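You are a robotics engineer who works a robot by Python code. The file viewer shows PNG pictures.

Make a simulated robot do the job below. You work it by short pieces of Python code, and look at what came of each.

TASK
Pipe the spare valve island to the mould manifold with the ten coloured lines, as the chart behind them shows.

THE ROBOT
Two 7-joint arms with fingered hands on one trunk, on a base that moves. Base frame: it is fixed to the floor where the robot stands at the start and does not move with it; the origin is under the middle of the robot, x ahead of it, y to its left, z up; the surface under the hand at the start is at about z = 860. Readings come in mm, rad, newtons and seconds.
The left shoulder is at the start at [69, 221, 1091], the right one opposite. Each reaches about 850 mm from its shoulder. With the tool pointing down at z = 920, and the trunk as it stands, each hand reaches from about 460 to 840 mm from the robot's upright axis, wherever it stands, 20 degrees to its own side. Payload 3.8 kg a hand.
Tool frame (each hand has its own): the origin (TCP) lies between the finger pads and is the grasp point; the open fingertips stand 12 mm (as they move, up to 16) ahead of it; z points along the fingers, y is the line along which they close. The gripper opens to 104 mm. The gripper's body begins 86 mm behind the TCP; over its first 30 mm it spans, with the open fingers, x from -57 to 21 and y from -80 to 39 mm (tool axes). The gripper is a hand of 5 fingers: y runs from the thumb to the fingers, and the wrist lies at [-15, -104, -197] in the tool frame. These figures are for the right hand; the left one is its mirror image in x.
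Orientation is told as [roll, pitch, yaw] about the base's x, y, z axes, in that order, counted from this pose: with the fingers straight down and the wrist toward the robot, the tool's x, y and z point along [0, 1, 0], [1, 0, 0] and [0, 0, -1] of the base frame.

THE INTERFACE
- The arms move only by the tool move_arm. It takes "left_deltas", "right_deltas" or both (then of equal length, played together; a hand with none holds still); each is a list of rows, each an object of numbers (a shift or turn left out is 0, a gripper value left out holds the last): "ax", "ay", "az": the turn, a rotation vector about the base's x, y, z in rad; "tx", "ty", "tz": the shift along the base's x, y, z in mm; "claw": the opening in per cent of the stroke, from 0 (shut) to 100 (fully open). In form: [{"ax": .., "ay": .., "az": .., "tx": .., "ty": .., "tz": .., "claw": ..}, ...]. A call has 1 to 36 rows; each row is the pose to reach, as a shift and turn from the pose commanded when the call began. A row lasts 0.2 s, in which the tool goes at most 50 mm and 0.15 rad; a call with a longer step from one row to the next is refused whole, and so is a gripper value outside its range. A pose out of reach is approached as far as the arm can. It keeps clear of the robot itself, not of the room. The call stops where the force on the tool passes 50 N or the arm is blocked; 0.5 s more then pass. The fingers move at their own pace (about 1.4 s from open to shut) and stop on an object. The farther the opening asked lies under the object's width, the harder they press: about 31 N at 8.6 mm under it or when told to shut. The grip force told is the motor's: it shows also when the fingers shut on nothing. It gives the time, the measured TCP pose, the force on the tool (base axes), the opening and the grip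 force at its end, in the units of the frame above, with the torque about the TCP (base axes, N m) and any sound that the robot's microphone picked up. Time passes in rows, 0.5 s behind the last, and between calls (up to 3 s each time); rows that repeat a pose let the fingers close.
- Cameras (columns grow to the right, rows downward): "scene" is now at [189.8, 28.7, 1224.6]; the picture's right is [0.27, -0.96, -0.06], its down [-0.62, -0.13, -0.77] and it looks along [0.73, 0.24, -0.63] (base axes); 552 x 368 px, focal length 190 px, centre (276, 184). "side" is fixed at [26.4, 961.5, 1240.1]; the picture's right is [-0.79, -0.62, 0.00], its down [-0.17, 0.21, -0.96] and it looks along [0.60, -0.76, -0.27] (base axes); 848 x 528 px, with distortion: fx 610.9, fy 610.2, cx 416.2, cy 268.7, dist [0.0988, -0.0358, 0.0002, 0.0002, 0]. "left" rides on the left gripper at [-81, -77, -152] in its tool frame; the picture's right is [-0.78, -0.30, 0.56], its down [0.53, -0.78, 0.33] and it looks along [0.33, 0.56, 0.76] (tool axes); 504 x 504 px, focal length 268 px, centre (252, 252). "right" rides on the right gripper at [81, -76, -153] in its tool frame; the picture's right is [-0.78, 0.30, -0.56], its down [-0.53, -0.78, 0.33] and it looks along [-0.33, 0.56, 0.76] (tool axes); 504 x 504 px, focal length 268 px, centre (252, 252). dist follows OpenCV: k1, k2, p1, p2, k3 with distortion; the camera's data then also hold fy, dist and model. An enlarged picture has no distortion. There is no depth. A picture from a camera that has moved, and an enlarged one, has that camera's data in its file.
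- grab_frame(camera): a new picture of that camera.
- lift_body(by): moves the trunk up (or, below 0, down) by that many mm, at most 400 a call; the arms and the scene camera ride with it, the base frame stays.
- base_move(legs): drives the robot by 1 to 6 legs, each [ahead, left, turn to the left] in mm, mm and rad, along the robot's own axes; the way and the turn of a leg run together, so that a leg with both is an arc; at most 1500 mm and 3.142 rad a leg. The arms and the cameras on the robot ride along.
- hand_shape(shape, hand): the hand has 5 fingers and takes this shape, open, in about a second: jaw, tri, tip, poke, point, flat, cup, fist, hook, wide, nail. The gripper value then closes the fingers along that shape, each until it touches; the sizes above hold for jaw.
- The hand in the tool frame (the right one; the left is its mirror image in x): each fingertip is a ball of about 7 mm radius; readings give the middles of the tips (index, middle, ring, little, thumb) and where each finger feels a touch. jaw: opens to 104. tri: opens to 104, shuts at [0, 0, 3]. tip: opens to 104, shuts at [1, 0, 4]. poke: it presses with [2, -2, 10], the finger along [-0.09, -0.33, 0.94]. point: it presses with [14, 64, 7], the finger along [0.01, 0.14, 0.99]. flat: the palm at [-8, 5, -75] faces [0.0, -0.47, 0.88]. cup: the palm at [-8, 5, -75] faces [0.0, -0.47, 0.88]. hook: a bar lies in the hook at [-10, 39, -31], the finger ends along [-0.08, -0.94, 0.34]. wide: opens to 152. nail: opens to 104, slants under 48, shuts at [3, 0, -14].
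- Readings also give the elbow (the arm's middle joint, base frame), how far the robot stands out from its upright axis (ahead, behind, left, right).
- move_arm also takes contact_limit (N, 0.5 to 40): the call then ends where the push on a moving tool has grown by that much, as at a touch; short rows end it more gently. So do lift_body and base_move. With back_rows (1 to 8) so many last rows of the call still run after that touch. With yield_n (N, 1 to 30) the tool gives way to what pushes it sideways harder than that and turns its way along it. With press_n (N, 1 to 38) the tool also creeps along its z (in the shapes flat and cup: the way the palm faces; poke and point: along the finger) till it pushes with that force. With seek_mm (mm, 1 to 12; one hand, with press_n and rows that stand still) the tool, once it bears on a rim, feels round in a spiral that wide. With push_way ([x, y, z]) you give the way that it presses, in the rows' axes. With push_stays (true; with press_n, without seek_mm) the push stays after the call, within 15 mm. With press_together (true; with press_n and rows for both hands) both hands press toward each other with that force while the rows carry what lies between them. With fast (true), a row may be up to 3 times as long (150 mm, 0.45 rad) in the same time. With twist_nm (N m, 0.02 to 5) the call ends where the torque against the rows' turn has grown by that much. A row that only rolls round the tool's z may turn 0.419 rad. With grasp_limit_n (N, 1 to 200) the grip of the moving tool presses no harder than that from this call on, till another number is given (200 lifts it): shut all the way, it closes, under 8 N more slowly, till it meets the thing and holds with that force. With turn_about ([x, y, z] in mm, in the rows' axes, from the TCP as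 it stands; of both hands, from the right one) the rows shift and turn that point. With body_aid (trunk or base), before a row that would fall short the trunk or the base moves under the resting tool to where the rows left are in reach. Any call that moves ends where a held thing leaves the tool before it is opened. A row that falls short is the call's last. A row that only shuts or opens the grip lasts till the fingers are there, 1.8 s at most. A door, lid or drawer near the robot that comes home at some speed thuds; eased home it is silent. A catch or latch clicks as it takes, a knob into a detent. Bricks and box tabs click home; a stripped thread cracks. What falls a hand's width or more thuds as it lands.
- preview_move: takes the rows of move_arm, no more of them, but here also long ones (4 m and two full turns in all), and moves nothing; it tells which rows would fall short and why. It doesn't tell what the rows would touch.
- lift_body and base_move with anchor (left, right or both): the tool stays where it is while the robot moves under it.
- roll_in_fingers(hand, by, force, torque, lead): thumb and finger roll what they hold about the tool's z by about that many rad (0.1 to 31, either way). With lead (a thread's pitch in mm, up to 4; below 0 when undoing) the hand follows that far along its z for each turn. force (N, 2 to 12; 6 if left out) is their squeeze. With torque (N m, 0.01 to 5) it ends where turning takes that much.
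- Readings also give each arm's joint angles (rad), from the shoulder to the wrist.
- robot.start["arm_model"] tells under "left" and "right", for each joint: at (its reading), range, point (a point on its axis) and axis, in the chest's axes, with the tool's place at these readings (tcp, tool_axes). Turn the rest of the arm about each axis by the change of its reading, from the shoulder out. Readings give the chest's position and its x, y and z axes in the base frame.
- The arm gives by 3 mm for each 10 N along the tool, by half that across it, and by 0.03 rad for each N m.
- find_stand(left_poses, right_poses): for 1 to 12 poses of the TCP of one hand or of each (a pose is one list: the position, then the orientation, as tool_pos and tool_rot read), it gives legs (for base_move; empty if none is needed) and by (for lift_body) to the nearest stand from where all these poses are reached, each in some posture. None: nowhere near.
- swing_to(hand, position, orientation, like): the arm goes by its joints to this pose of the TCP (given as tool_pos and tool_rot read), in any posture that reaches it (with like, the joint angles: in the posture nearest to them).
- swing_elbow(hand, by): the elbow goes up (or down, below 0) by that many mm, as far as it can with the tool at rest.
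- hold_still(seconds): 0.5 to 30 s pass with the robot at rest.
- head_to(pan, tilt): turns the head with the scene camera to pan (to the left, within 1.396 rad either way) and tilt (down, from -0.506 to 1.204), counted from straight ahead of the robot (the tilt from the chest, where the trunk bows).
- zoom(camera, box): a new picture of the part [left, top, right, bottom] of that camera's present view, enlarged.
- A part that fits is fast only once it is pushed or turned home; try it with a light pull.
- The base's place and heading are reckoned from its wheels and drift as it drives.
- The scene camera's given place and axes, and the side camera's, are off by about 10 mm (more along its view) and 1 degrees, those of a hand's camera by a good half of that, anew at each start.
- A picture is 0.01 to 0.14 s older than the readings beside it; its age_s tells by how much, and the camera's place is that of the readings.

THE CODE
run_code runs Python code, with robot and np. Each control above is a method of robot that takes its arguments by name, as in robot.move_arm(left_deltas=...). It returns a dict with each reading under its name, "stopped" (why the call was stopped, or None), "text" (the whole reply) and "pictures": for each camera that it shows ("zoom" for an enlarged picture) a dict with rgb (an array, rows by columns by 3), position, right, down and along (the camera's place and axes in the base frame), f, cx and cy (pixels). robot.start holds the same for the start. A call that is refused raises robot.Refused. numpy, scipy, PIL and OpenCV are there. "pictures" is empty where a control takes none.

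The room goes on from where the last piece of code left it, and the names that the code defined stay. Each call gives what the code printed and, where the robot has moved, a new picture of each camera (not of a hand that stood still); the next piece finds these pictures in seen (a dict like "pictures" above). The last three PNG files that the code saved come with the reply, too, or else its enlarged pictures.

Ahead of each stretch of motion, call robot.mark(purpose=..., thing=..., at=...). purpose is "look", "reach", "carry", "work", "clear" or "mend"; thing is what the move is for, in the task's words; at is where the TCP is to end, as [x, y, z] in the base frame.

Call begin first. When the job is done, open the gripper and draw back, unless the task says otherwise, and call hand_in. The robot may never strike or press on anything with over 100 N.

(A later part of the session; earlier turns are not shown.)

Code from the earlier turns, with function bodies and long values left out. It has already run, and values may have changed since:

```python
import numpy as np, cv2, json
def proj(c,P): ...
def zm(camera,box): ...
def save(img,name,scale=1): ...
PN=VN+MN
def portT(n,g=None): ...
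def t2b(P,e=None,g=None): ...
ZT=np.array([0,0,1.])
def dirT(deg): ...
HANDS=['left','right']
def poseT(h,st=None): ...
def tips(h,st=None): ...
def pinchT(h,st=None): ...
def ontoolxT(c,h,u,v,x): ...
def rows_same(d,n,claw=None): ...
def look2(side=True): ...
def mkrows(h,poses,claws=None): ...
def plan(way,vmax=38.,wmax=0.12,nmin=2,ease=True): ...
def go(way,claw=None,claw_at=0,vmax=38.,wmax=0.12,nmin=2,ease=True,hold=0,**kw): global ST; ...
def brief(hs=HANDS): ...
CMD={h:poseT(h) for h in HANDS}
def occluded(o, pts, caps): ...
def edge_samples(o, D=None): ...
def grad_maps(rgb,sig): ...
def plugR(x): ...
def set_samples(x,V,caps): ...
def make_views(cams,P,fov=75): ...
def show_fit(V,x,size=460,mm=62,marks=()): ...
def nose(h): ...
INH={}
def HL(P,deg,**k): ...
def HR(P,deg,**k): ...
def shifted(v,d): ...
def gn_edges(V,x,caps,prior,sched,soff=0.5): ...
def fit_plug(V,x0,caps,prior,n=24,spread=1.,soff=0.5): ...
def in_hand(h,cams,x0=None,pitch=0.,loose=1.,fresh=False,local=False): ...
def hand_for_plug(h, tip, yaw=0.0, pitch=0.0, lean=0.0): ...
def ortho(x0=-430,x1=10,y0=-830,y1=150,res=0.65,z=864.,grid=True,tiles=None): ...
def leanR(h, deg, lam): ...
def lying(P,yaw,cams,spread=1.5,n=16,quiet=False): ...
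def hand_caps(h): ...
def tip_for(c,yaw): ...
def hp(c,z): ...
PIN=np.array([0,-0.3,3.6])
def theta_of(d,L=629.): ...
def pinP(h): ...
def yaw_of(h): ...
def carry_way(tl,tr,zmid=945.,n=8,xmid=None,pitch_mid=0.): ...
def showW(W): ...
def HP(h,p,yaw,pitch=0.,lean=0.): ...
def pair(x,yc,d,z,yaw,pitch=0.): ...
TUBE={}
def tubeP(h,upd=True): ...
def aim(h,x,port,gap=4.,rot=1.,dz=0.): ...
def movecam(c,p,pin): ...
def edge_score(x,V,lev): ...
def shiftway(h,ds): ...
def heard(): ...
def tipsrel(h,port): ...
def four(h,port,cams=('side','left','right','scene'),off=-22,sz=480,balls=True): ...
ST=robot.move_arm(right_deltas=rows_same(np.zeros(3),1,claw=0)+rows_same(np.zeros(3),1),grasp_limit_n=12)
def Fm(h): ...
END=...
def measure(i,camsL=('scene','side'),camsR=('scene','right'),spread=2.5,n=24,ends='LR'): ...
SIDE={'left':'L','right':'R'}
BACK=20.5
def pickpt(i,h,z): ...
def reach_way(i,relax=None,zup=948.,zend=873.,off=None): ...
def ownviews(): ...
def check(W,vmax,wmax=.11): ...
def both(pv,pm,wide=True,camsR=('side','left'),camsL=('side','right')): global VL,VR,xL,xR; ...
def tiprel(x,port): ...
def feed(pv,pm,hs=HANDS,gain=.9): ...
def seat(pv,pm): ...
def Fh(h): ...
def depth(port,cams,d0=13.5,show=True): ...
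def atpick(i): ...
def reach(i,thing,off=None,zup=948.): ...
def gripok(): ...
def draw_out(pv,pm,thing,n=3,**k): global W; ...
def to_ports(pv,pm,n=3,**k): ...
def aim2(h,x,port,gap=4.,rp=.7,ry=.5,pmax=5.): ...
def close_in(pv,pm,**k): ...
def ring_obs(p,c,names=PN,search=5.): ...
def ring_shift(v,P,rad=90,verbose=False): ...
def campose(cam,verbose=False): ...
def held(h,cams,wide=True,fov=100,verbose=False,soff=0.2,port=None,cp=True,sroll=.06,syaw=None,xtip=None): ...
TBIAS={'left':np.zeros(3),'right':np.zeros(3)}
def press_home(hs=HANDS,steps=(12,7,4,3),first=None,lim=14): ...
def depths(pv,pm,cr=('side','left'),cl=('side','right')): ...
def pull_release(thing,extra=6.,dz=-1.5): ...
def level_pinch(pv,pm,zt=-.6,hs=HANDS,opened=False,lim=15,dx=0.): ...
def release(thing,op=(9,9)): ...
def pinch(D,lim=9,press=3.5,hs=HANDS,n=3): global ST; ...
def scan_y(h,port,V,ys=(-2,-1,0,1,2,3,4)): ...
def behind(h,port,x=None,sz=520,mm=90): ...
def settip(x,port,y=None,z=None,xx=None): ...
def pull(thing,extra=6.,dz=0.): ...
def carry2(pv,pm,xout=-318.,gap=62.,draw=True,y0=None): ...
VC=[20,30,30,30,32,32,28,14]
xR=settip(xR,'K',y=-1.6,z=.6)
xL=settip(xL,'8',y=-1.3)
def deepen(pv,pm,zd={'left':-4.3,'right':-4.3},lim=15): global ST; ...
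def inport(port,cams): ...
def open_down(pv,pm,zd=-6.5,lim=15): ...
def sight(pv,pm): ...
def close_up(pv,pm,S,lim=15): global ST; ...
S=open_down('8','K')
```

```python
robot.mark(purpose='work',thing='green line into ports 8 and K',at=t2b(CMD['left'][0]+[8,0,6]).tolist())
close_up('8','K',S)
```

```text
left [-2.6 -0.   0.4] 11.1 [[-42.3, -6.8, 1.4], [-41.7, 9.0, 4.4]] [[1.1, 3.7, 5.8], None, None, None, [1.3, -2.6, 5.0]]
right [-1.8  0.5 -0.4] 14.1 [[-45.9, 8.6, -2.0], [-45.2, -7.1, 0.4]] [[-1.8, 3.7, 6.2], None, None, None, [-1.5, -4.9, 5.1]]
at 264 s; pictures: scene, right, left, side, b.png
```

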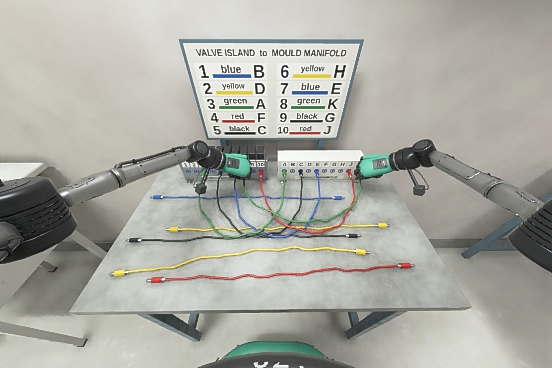

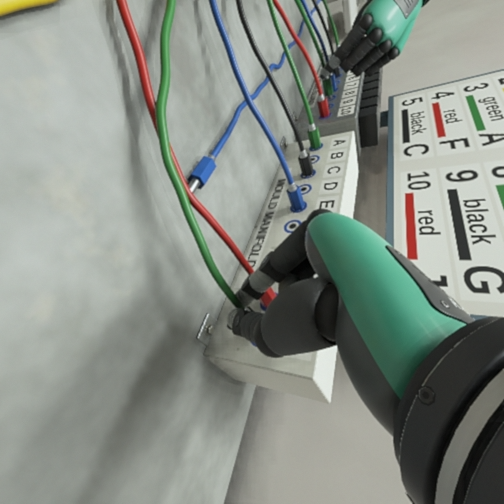

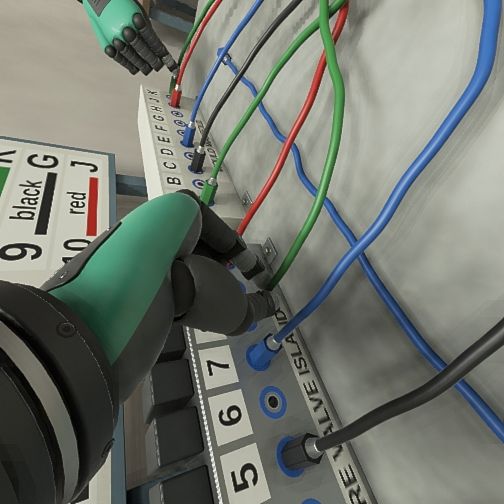

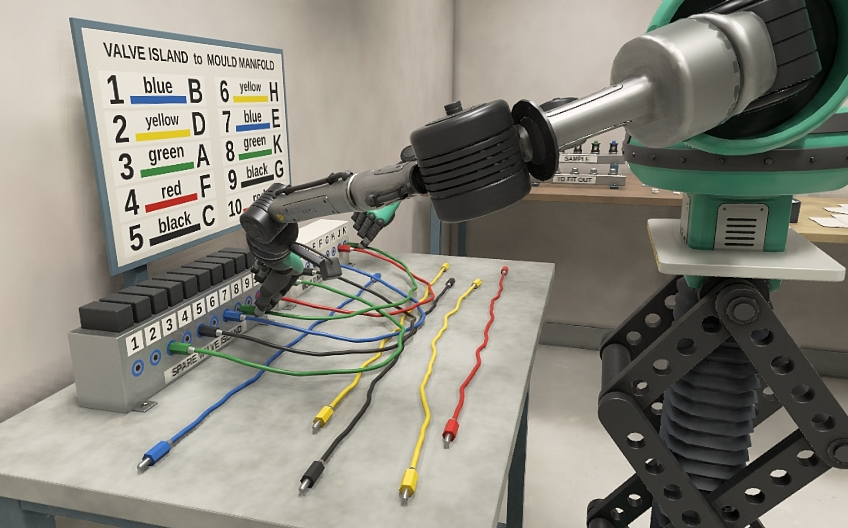

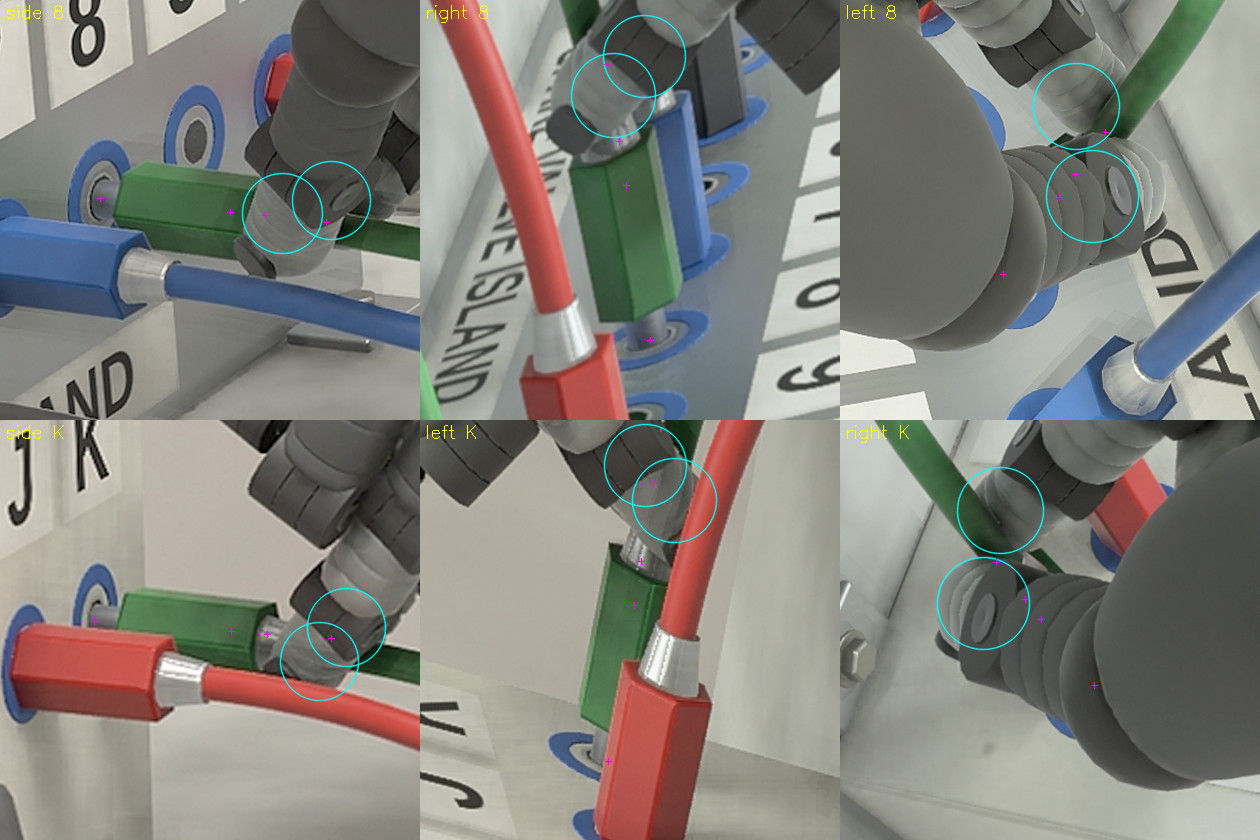

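```python
sn=press_home(first={'left':(-.3,-1.),'right':(0,0)},lim=15,steps=(11,8,4,3))
print(sn);depths('8','K')
```

```text
0 []  | left F [-11.7   0.5   0.7] x -38.5 gf 15.0 tips [-2.7  7.9  4.9] [-1.1 -9.1  4.4] | right F [-10.9   1.3   0. ] x -38.7 gf 15.5 tips [3.4 4.7 5. ] [  0.5 -11.3   4. ]
1 ['heard: snap, snap']  | left F [-15.2   0.6   1.1] x -32.7 gf 15.1 tips [-2.7  7.9  4.9] [-1.1 -9.1  4.4] | right F [-18.    0.7  -0.2] x -33.4 gf 15.0 tips [1.7 6.3 4.7] [  1.2 -10.4   2.9]
2
8 depth [14.  -0.2  0.4] ypr [-0.7  2.3  4.5] 42 [('side', (5, [0.0, -0.2])), ('right', (4, [0.0, -0.0]))]
K depth [13.6  0.1 -0.1] ypr [0.4 0.4 7.4] 32 [('side', (4, [0.0, -0.0])), ('left', (4, [-0.0, 0.0]))]
at 266 s; pictures: scene, right, left, side, b.png
```

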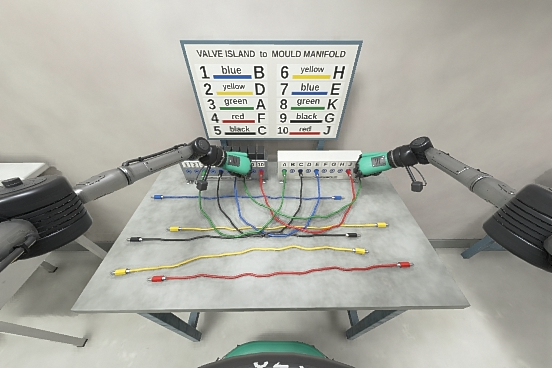

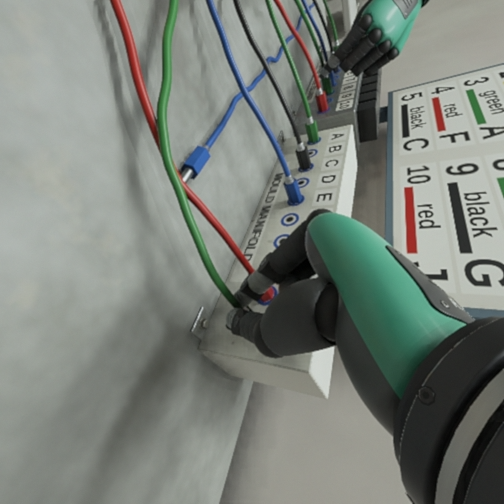

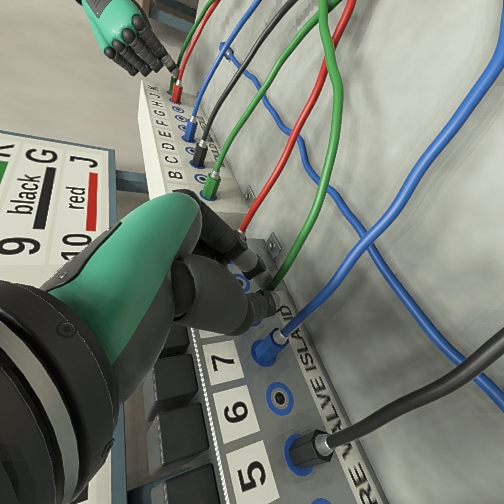

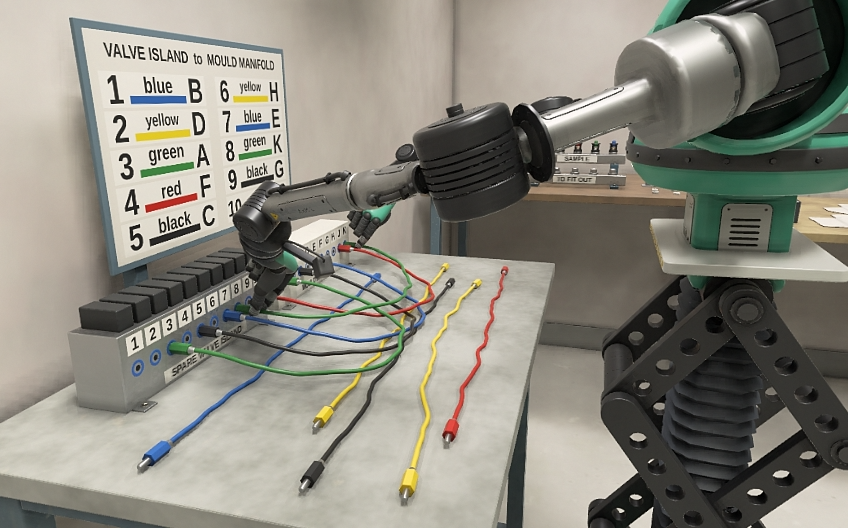

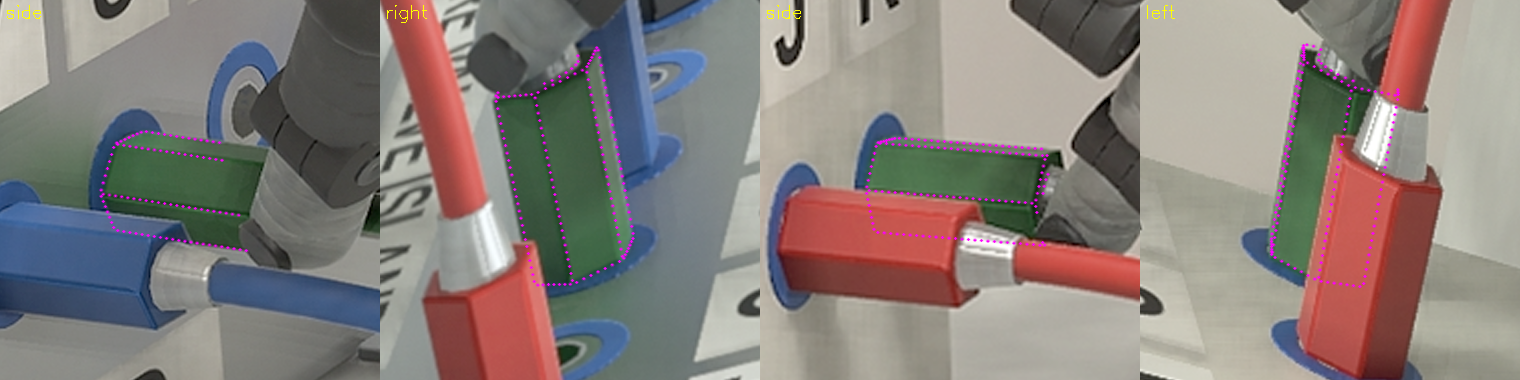

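```python
f=pull('green line at 8 and K',extra=10)
depths('8','K')
save(measure(1),'a.png');print(END[1,'L'],END[1,'R'])
```

```text
pull [array([4.4, 0.9, 1.1]), array([ 7.2, -2.1,  0.5])] [17.4, 17.8] []
8 depth [13.8  0.   0.3] ypr [0.3 2.3 5.1] 52 [('side', (5, [0.0, -0.2])), ('right', (3, [0.1, 0.1]))]
K depth [14.  -0.1  0.2] ypr [-0.8  1.5  6.8] 41 [('side', (4, [0.0, -0.0])), ('left', (5, [-0.1, 0.0]))]
lying [-97.6  97.  867.1] [89.6 -0.1  1.4] 86 [-0.1 -0.  -0.  -0.3]
lying [-104.9 -576.9  866.8] [-90.8   0.7   0.9] 72 [-0.3  0.2  0.1  0.3]
(np.float64(-97.58799225695171), np.float64(96.97208989563592), np.float64(89.58086735902137)) (np.float64(-104.8669320296051), np.float64(-576.8824934465827), np.float64(-90.82396691604806))
at 268 s; pictures: scene, right, left, side, b.png, a.png
```

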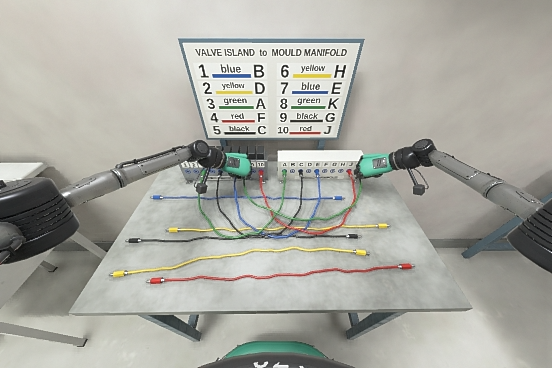

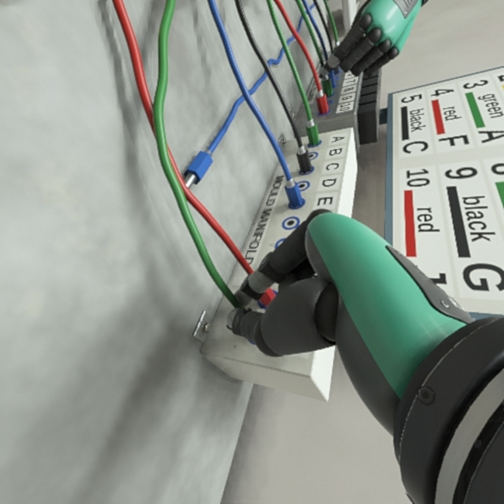

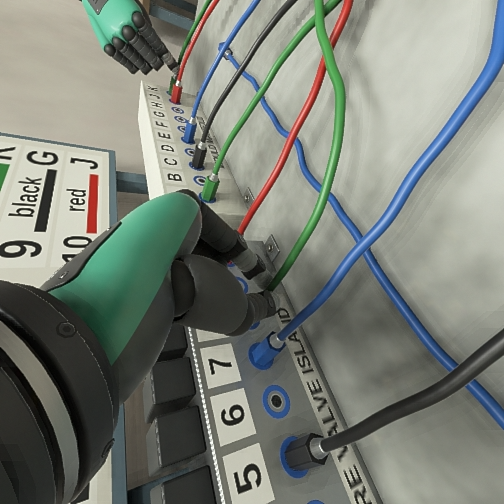

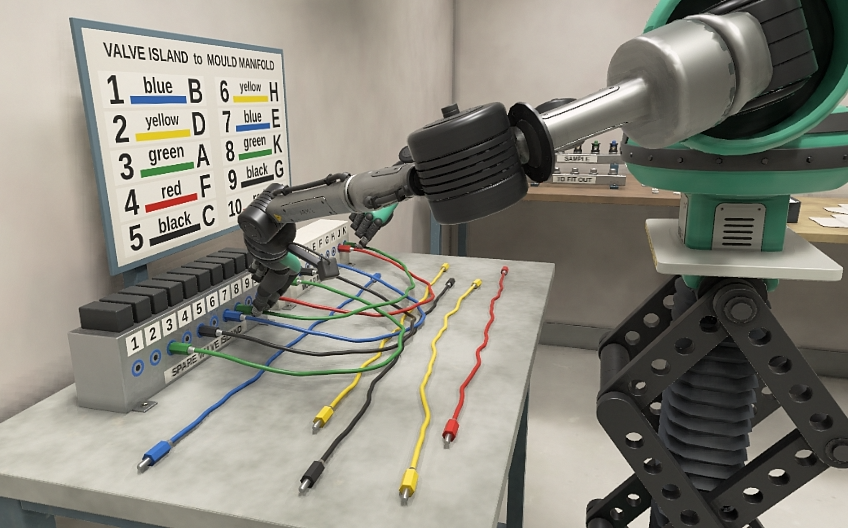

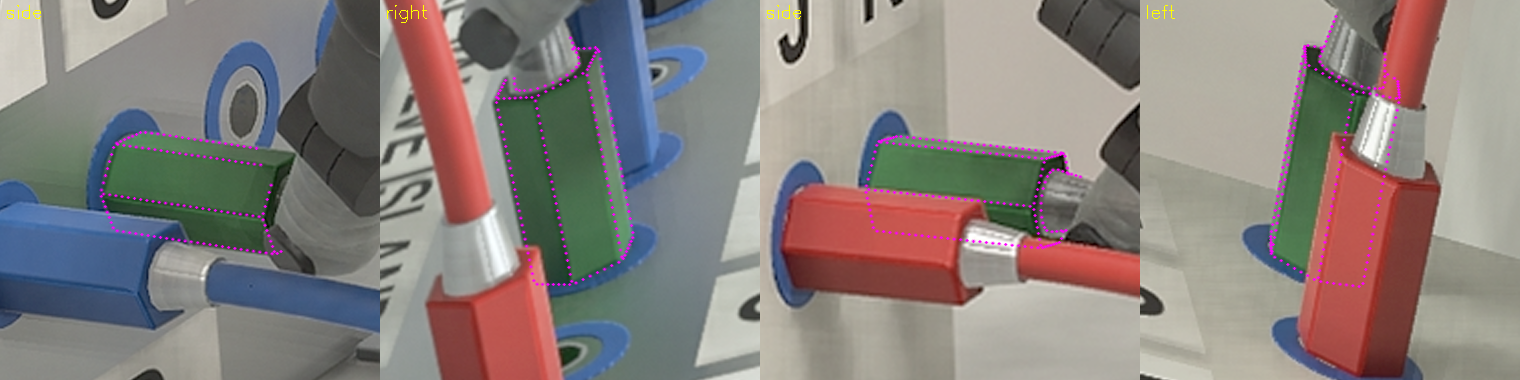

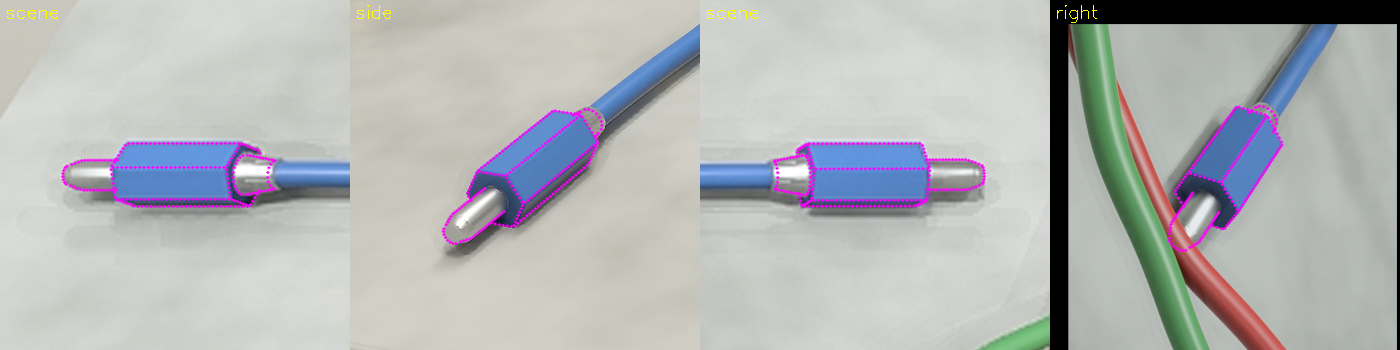

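```python
print({n:np.round(portT(n),1).tolist() for n in ['1','2','4','6','9','10','A','B','C','D','E','F','G','H','J','K']})
print(VC)
```

```text
{'1': [0.0, -0.0, 910.2], '2': [0.0, -32.0, 910.2], '4': [0.0, -95.9, 910.2], '6': [0.0, -159.8, 910.2], '9': [0.0, -255.7, 910.2], '10': [0.0, -287.6, 910.2], 'A': [0.0, -379.5, 910.2], 'B': [0.0, -411.5, 910.2], 'C': [0.0, -443.4, 910.2], 'D': [0.0, -475.4, 910.2], 'E': [0.0, -507.3, 910.2], 'F': [0.0, -539.3, 910.2], 'G': [0.0, -571.3, 910.2], 'H': [0.0, -603.2, 910.2], 'J': [0.0, -635.2, 910.2], 'K': [0.0, -667.1, 910.2]}
[20, 30, 30, 30, 32, 32, 28, 14]
at 268 s; pictures: none, as the robot has not moved
```

```python
save(ortho(),'a.png')
W=reach_way(1);showW(W)
for h in HANDS: print(h,np.round(pinP(h),1),yaw_of(h))
```

```text
left [([-41.0, -225.0, 909.0], -2), ([-49.0, -225.0, 938.0], 0), ([-85.0, -74.0, 948.0], 44), ([-98.0, 76.0, 903.0], 89), ([-98.0, 76.0, 873.0], 89)]
right [([-42.0, -665.0, 911.0], 0), ([-50.0, -665.0, 938.0], 0), ([-85.0, -611.0, 948.0], -45), ([-105.0, -556.0, 903.0], -90), ([-105.0, -556.0, 873.0], -90)]
left [ -41.4 -224.7  909.2] -2.083802047337578
right [ -42.3 -664.8  910.8] -0.1491351463727608
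at 268 s; pictures: a.png
```

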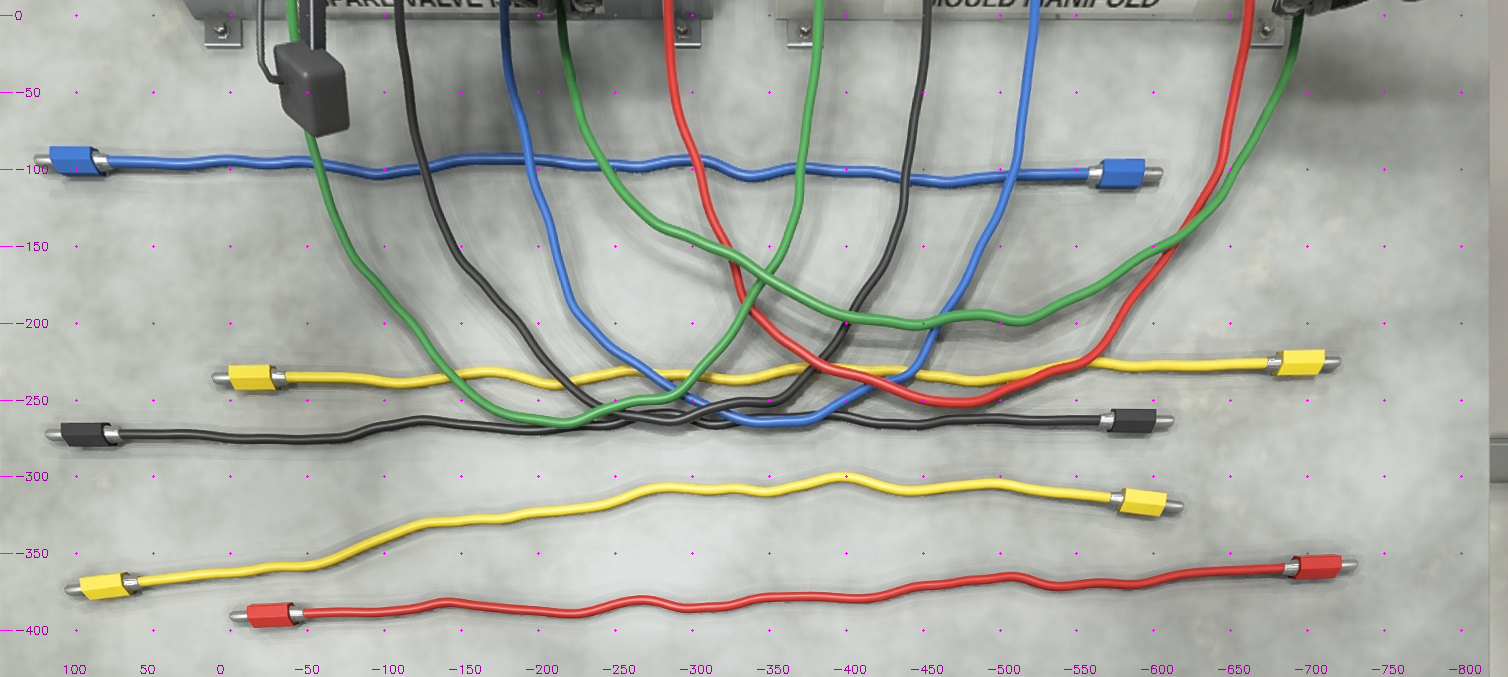

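```python
def colscore(rgb,col):
    r,g,b=[rgb[...,i].astype(float) for i in range(3)];s=r+g+b+30
    return {'green':(g-np.maximum(r,b))/s*8,'blue':(b-np.maximum(r,g))/s*6,'red':(r-np.maximum(g,b))/s*4,'yellow':(np.minimum(r,g)-b)/s*5,'black':(260-s)/120}[col].clip(0,1)
def leg(port,col,cams,xs=(-60,-80,-100,-120,-140,-160),yw=30):
    out=[];y0=portT(port)[1];z0=908.
    for x in xs:
        Y,Z=np.meshgrid(np.arange(y0-12,y0+12,.5),np.arange(max(z0-14,862),z0+5,.5),indexing='ij');Pw=np.stack([np.full_like(Y,x),Y,Z],-1)
        V=make_views(list(cams),np.array([x,y0,z0]),110);sc=1
        for v in V:
            c=movecam(v['c'],campose(v['cam']),pinchT(v['cam'])) if v['cam'] in HANDS and False else v['c']
            q=proj(c,Pw)-.5;m=cv2.GaussianBlur(colscore(v['p']['rgb'],col).astype(np.float32),(0,0),2*v['pxmm'])
            sc=sc*cv2.remap(m,q[...,0].astype(np.float32),q[...,1].astype(np.float32),cv2.INTER_LINEAR)
        k=np.unravel_index(np.argmax(sc),sc.shape);y0,z0=Y[k],Z[k];out.append((x,round(y0,1),round(z0,1),round(float(sc[k]),2)))
    print(port,[tuple(float(a) for a in o) for o in out]);return out
for p,c in(('A','green'),('C','black'),('E','blue')): leg(p,c,('scene','right'))
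leg('3','green',('scene','side'))
```

```text
A [(-60.0, -377.5, 907.5, 0.79), (-80.0, -376.0, 904.5, 0.73), (-100.0, -372.0, 900.0, 0.71), (-120.0, -369.0, 896.0, 0.69), (-140.0, -367.5, 892.0, 0.7), (-160.0, -359.5, 879.0, 0.87)]
C [(-60.0, -442.4, 906.0, 0.11), (-80.0, -441.9, 902.5, 0.1), (-100.0, -437.9, 897.5, 0.1), (-120.0, -434.9, 891.5, 0.1), (-140.0, -432.9, 885.5, 0.1), (-160.0, -428.9, 881.0, 0.1)]
E [(-60.0, -505.8, 907.0, 0.7), (-80.0, -504.3, 903.5, 0.67), (-100.0, -502.3, 898.0, 0.63), (-120.0, -502.3, 885.5, 0.72), (-140.0, -494.8, 888.0, 0.62), (-160.0, -484.3, 883.5, 0.6)]
3 [(-60.0, -65.4, 908.5, 0.65), (-80.0, -54.4, 913.0, 0.05), (-100.0, -42.9, 916.5, 0.05), (-120.0, -54.9, 904.5, 0.05), (-140.0, -62.4, 897.5, 0.05), (-160.0, -66.4, 893.5, 0.05)]
at 268 s; pictures: 2611_zoom.png, 2613_zoom.png, 2615_zoom.png
```

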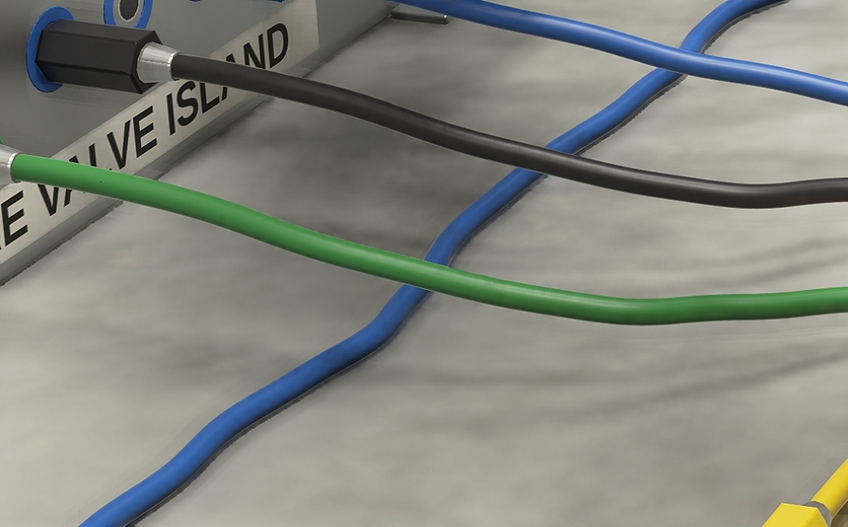

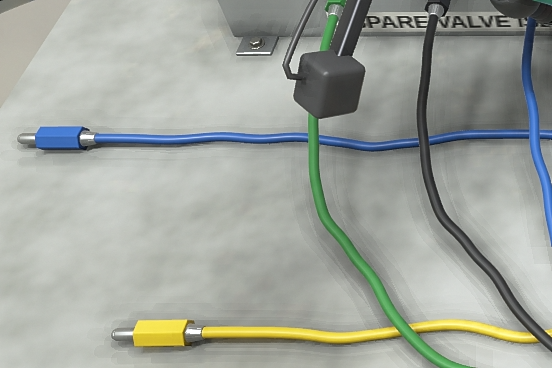

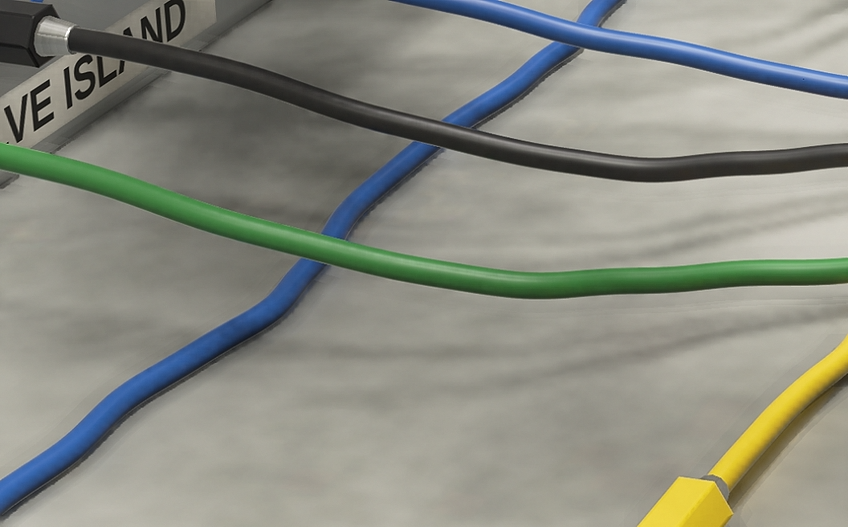

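```python
release('green line at 8 and K')
W=reach_way(1)
p0=pinP('right')
W['right']=[W['right'][0],W['right'][1],HP('right',[-62,-652,948],-4),HP('right',[-74,-632,950],-9),HP('right',[-80,-620,950],-12)]
robot.mark(purpose='reach',thing='blue line for 1 and B',at=t2b(W['left'][-1][0]).tolist())
go({h:W[h][1:] for h in W},vmax=[16,40,40,12],wmax=0.13,grasp_limit_n=9)
INH.clear();TUBE.clear();brief()
def atpick1(i,h,cams=None,spread=1.2,n=10):
    e=END[i,SIDE[h]];cams=cams or [h]+(['side'] if h=='left' else [])
    x,V=lying(e[:2],np.radians(e[2]),cams,spread=spread,n=n)
    P,R=poseT(h);im=show_fit(V,x,size=420,mm=70,marks=[P+R@t for t in tips(h)])
    a=dirT(e[2]);s=np.cross(ZT,a);dm=np.r_[x[:2]-np.array(e[:2]),0];c=np.r_[e[:2],0]+s*(dm@s)*.8+a*(dm@a)*.5
    d=c-a*BACK-(P+R@PIN);print(h,'to go',np.round(d[:2],1),'z',round((P+R@PIN)[2],1),'seen shift',np.round(dm[:2],1))
    save(im,'a.png');return {h:d[:2]}
D=atpick1(1,'left')
```

```text
t 273.4 stopped None []
  left pinch [-96.6  76.  873.7] err [ 1.1 -0.5  0.8] F [-0.2  0.4 -0.4] w 8.4 gf 0.1 tips [-0.9 12.7  4.1] [  0.3 -12.    3. ] q [ 1.12  0.93 -1.53  1.38  0.38 -0.99  0.77]
  right pinch [ -81.3 -619.8  947.9] err [-1.3  0.1 -2. ] F [-0.  -0.8  0.6] w 9.7 gf 0.1 tips [ 0.3 11.4  4. ] [  0.4 -12.6   2.8] q [ 1.16  1.03 -1.39  1.44  1.83 -0.56 -1.47]
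lying [-96.8  96.5 867.1] [89.6 -0.5  1.6] 62 [-0.4 -0.1  0.3  0. ]
left to go [-0.5  0.3] z 873.7 seen shift [ 0.8 -0.5]
at 273 s; pictures: scene, right, left, side, a.png
```

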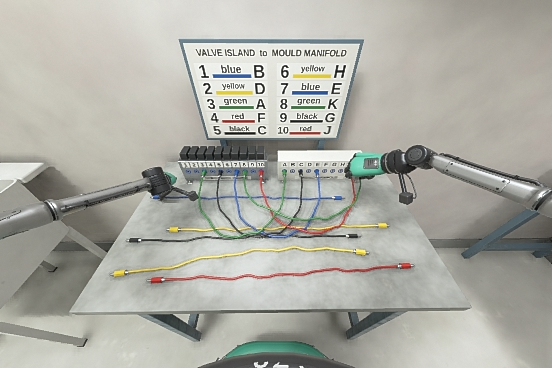

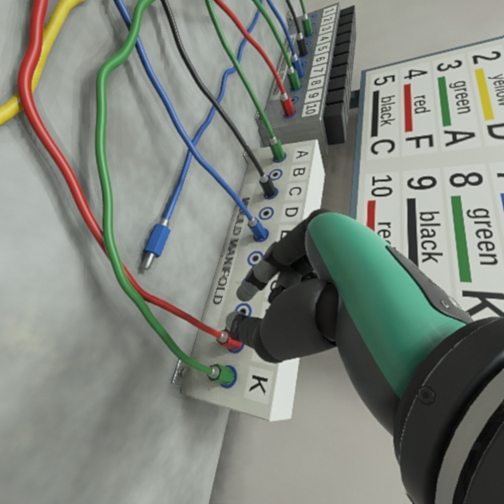

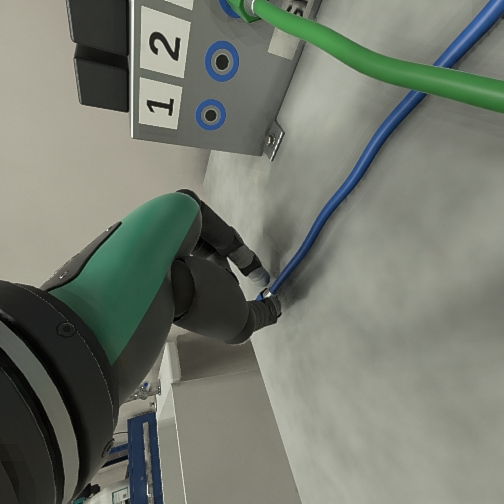

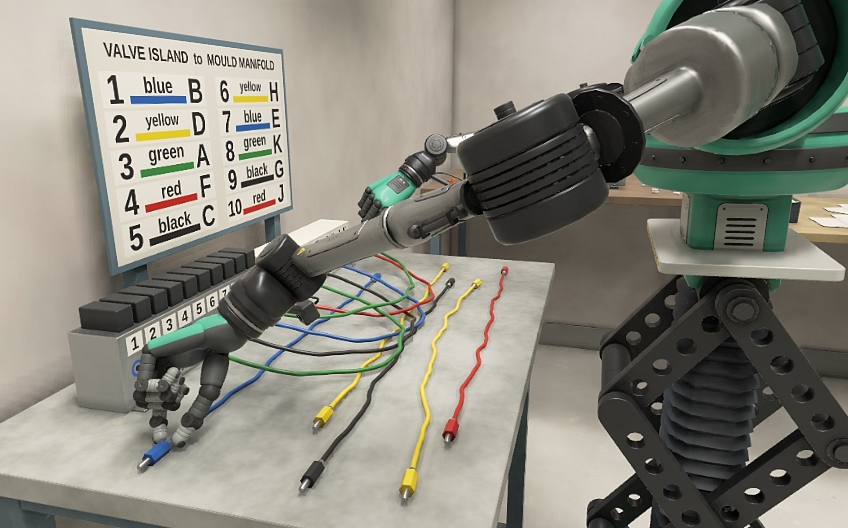

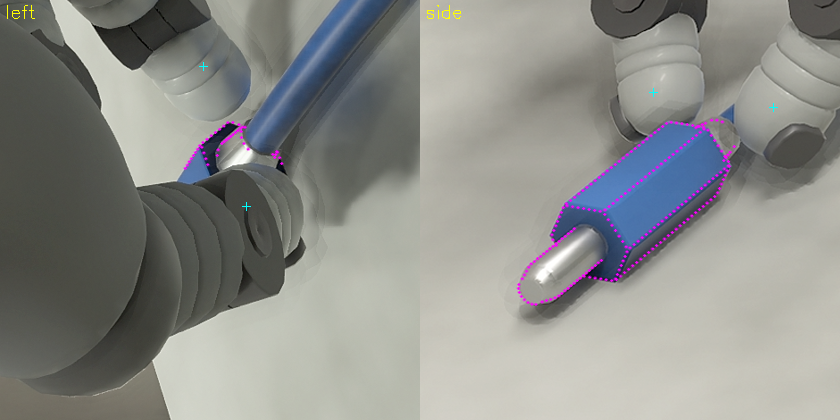

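```python
pinch(D,press=4.,hs=['left'])
a,b=tips('left');print(np.linalg.norm(a-b),ST['left_touch'])
if 15.3<np.linalg.norm(a-b)<21:
    p=pinP('left');y=yaw_of('left')
    W={'left':[HP('left',[p[0],p[1]+8,878],y),HP('left',[p[0]-7,p[1]+75,884],y+2),HP('left',[p[0]-20,p[1]+142,886],y+4)]}
    pl=plan(W,[10,22,22],.11,2,True);r=robot.preview_move(left_deltas=mkrows('left',pl['left']));print(r['text'][:200])
    if 'every row is in reach' in r['text']:
        robot.mark(purpose='carry',thing='blue line for 1 and B',at=t2b(W['left'][-1][0]).tolist())
        go(W,vmax=[10,22,22],wmax=.11);brief(['left'])
        e=END[1,'R'];END[1,'R']=(e[0]+2,e[1]+143,e[2])
        save(zm('scene',[130,140,410,327])['rgb'],'a.png',2)
        save(measure(1,ends='R',spread=3.5,n=40),'b.png')
```

```text
t 275.0 stopped None ['left_mean force: [0.59, 0.36, 4.91]', 'left_touch: [[-2.0, 7.4, 8.8], -, -, -, [-0.7, -3.7, 6.2]]', 'right_mean force: [0.35, 0.06, 0.19]']
  left pinch [-97.4  75.2 869.1] err [0. 0. 0.] F [ 1.  -0.4  3.5] w 0.0 gf 8.6 tips [-1.1  7.6  5. ] [ 0.  -9.8  2.7] q [ 1.11  0.93 -1.53  1.38  0.37 -0.98  0.78]
17.585789717837525 [[-2.0, 7.4, 8.8], None, None, None, [-0.7, -3.7, 6.2]]
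every row is in reach
left fingertips at the last pose, as now bent (base frame): [[539.0, 773.0, 882.0], [539.0, 746.0, 932.0], [533.0, 752.0, 949.0], [529.0, 757.0, 961.0], [524.0, 764.0, 884.0]]
t 277.3 stopped None ['left_touch: [[-0.5, 2.0, 6.5], -, -, -, [-0.1, -4.4, 7.2]]']
  left pinch [-118.1  219.7  883.4] err [-0.7  2.5 -2.6] F [ 0.2 -0.4 -0.4] w 0.0 gf 3.9 tips [-1.8  7.4  4.9] [ 0.5 -9.4  4.2] q [ 1.08  1.1  -1.47  1.23  0.5  -0.77  0.6 ]
lying [-100.  -432.4  867.1] [-90.    0.6  -1.1] 51 [0.1 0.6 0.9 0.1]
at 277 s; pictures: scene, left, side, a.png, b.png
```

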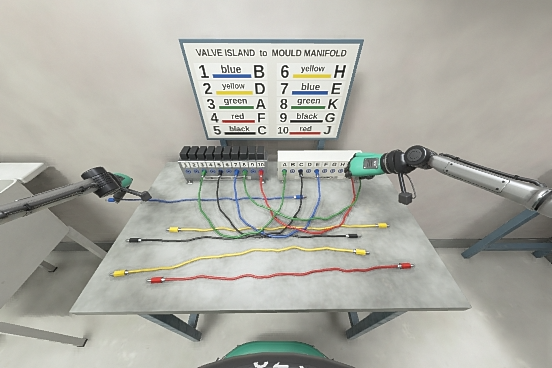

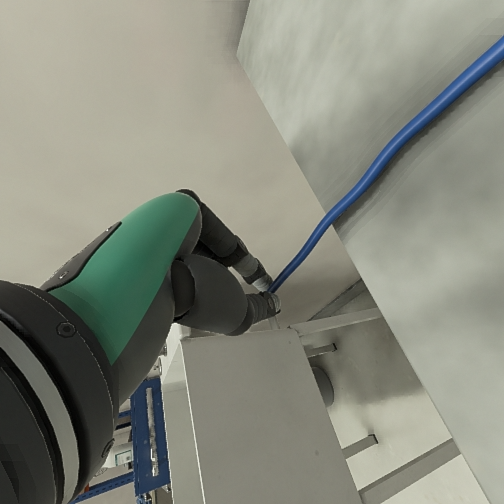

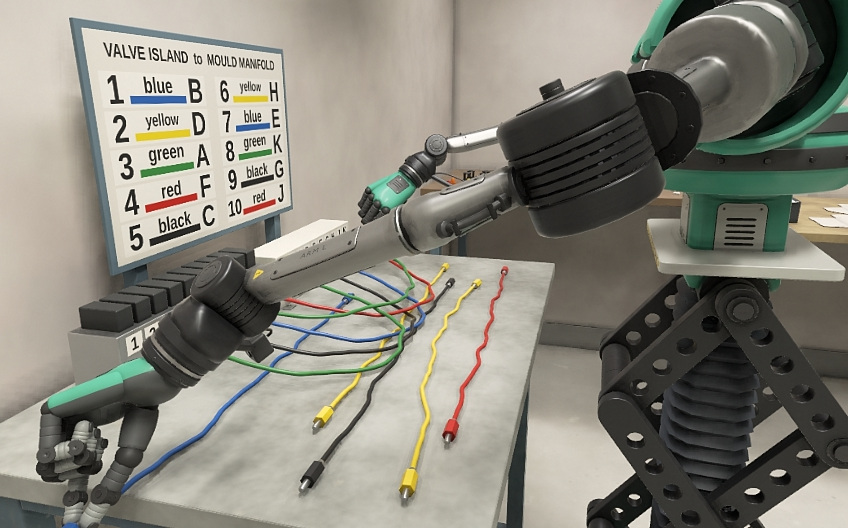

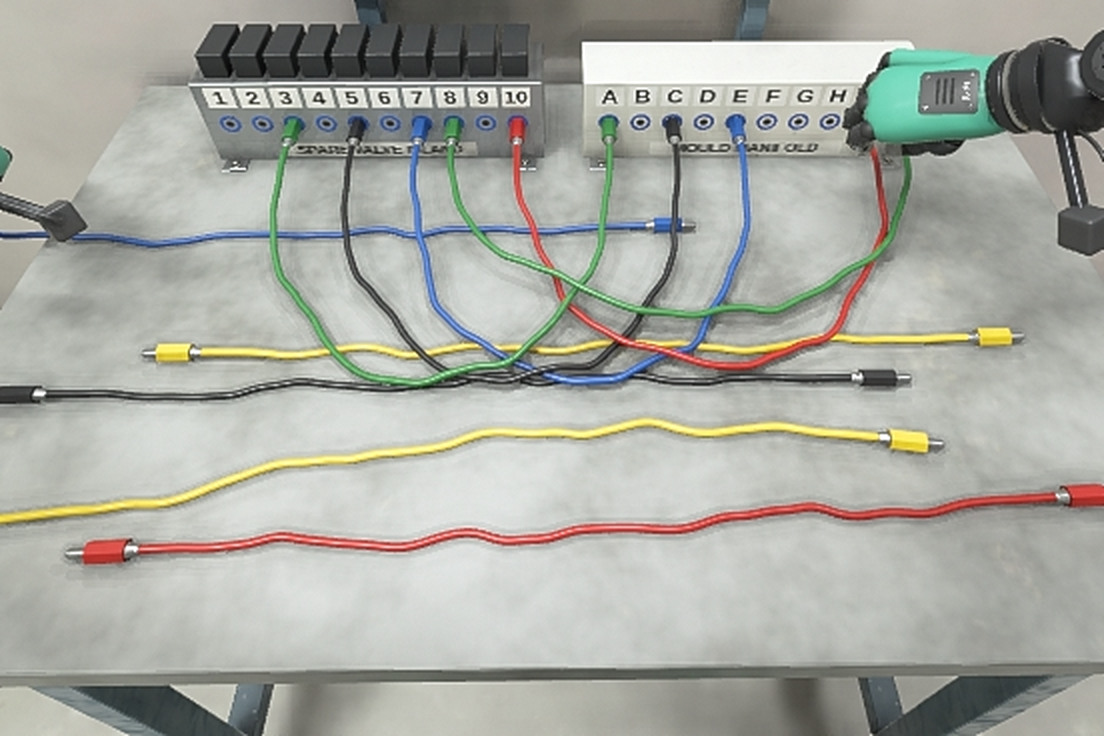

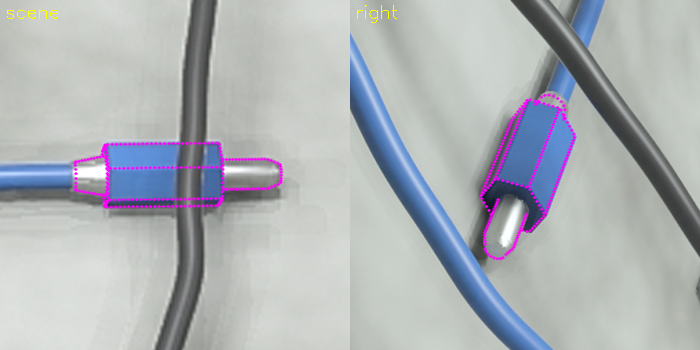

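```python
p,yw=pickpt(1,'right',873.);print(p,yw)
W={'right':[HP('right',[-93,-515,952],-52),HP('right',[p[0],p[1]-12,942],yw+3),HP('right',[p[0],p[1]-3,905],yw),HP('right',p,yw)]}
pl=plan(W,[40,40,22,11],.13,2,True);r=robot.preview_move(right_deltas=mkrows('right',pl['right']));print(r['text'][:200])
if 'every row is in reach' in r['text']:
    robot.mark(purpose='reach',thing='blue line for 1 and B',at=t2b(W['right'][-1][0]).tolist())
    go(W,vmax=[40,40,22,11],wmax=.13,grasp_limit_n=9);brief()
    D=atpick1(1,'right')
    save(zm('scene',[230,150,370,243])['rgb'],'b.png',2)
```

```text
[ -99.9477218  -411.91710137  873.        ] -90.0416119048347
every row is in reach
right fingertips at the last pose, as now bent (base frame): [[810.0, 205.0, 871.0], [788.0, 218.0, 919.0], [789.0, 209.0, 935.0], [790.0, 203.0, 947.0], [789.0, 195.0, 873.0]]
t 281.2 stopped None ['left_touch: [[-0.6, 2.9, 7.5], -, -, -, [-0.9, -3.7, 7.1]]']
  left pinch [-118.1  220.   883.5] err [-0.7  2.8 -2.5] F [ 0.1  0.4 -0.4] w 0.0 gf 4.2 tips [-1.8  7.4  4.9] [ 0.5 -9.4  4.2] q [ 1.08  1.1  -1.47  1.23  0.5  -0.77  0.6 ]
  right pinch [-100.3 -410.6  873.7] err [-0.4  1.3  0.8] F [ 0.  -0.9  1.5] w 9.8 gf 0.0 tips [ 1.  12.5  3.3] [  1.1 -12.9   2.9] q [ 1.07  0.06 -1.45  1.02  0.2  -1.46  0.9 ]
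lying [-102.1 -429.2  866.8] [-92.2   0.7  -0.2] 18 [-0.  0.]
right to go [-1.3  0.3] z 873.7 seen shift [-2.1  3.2]
at 281 s; pictures: scene, right, side, a.png, b.png
```

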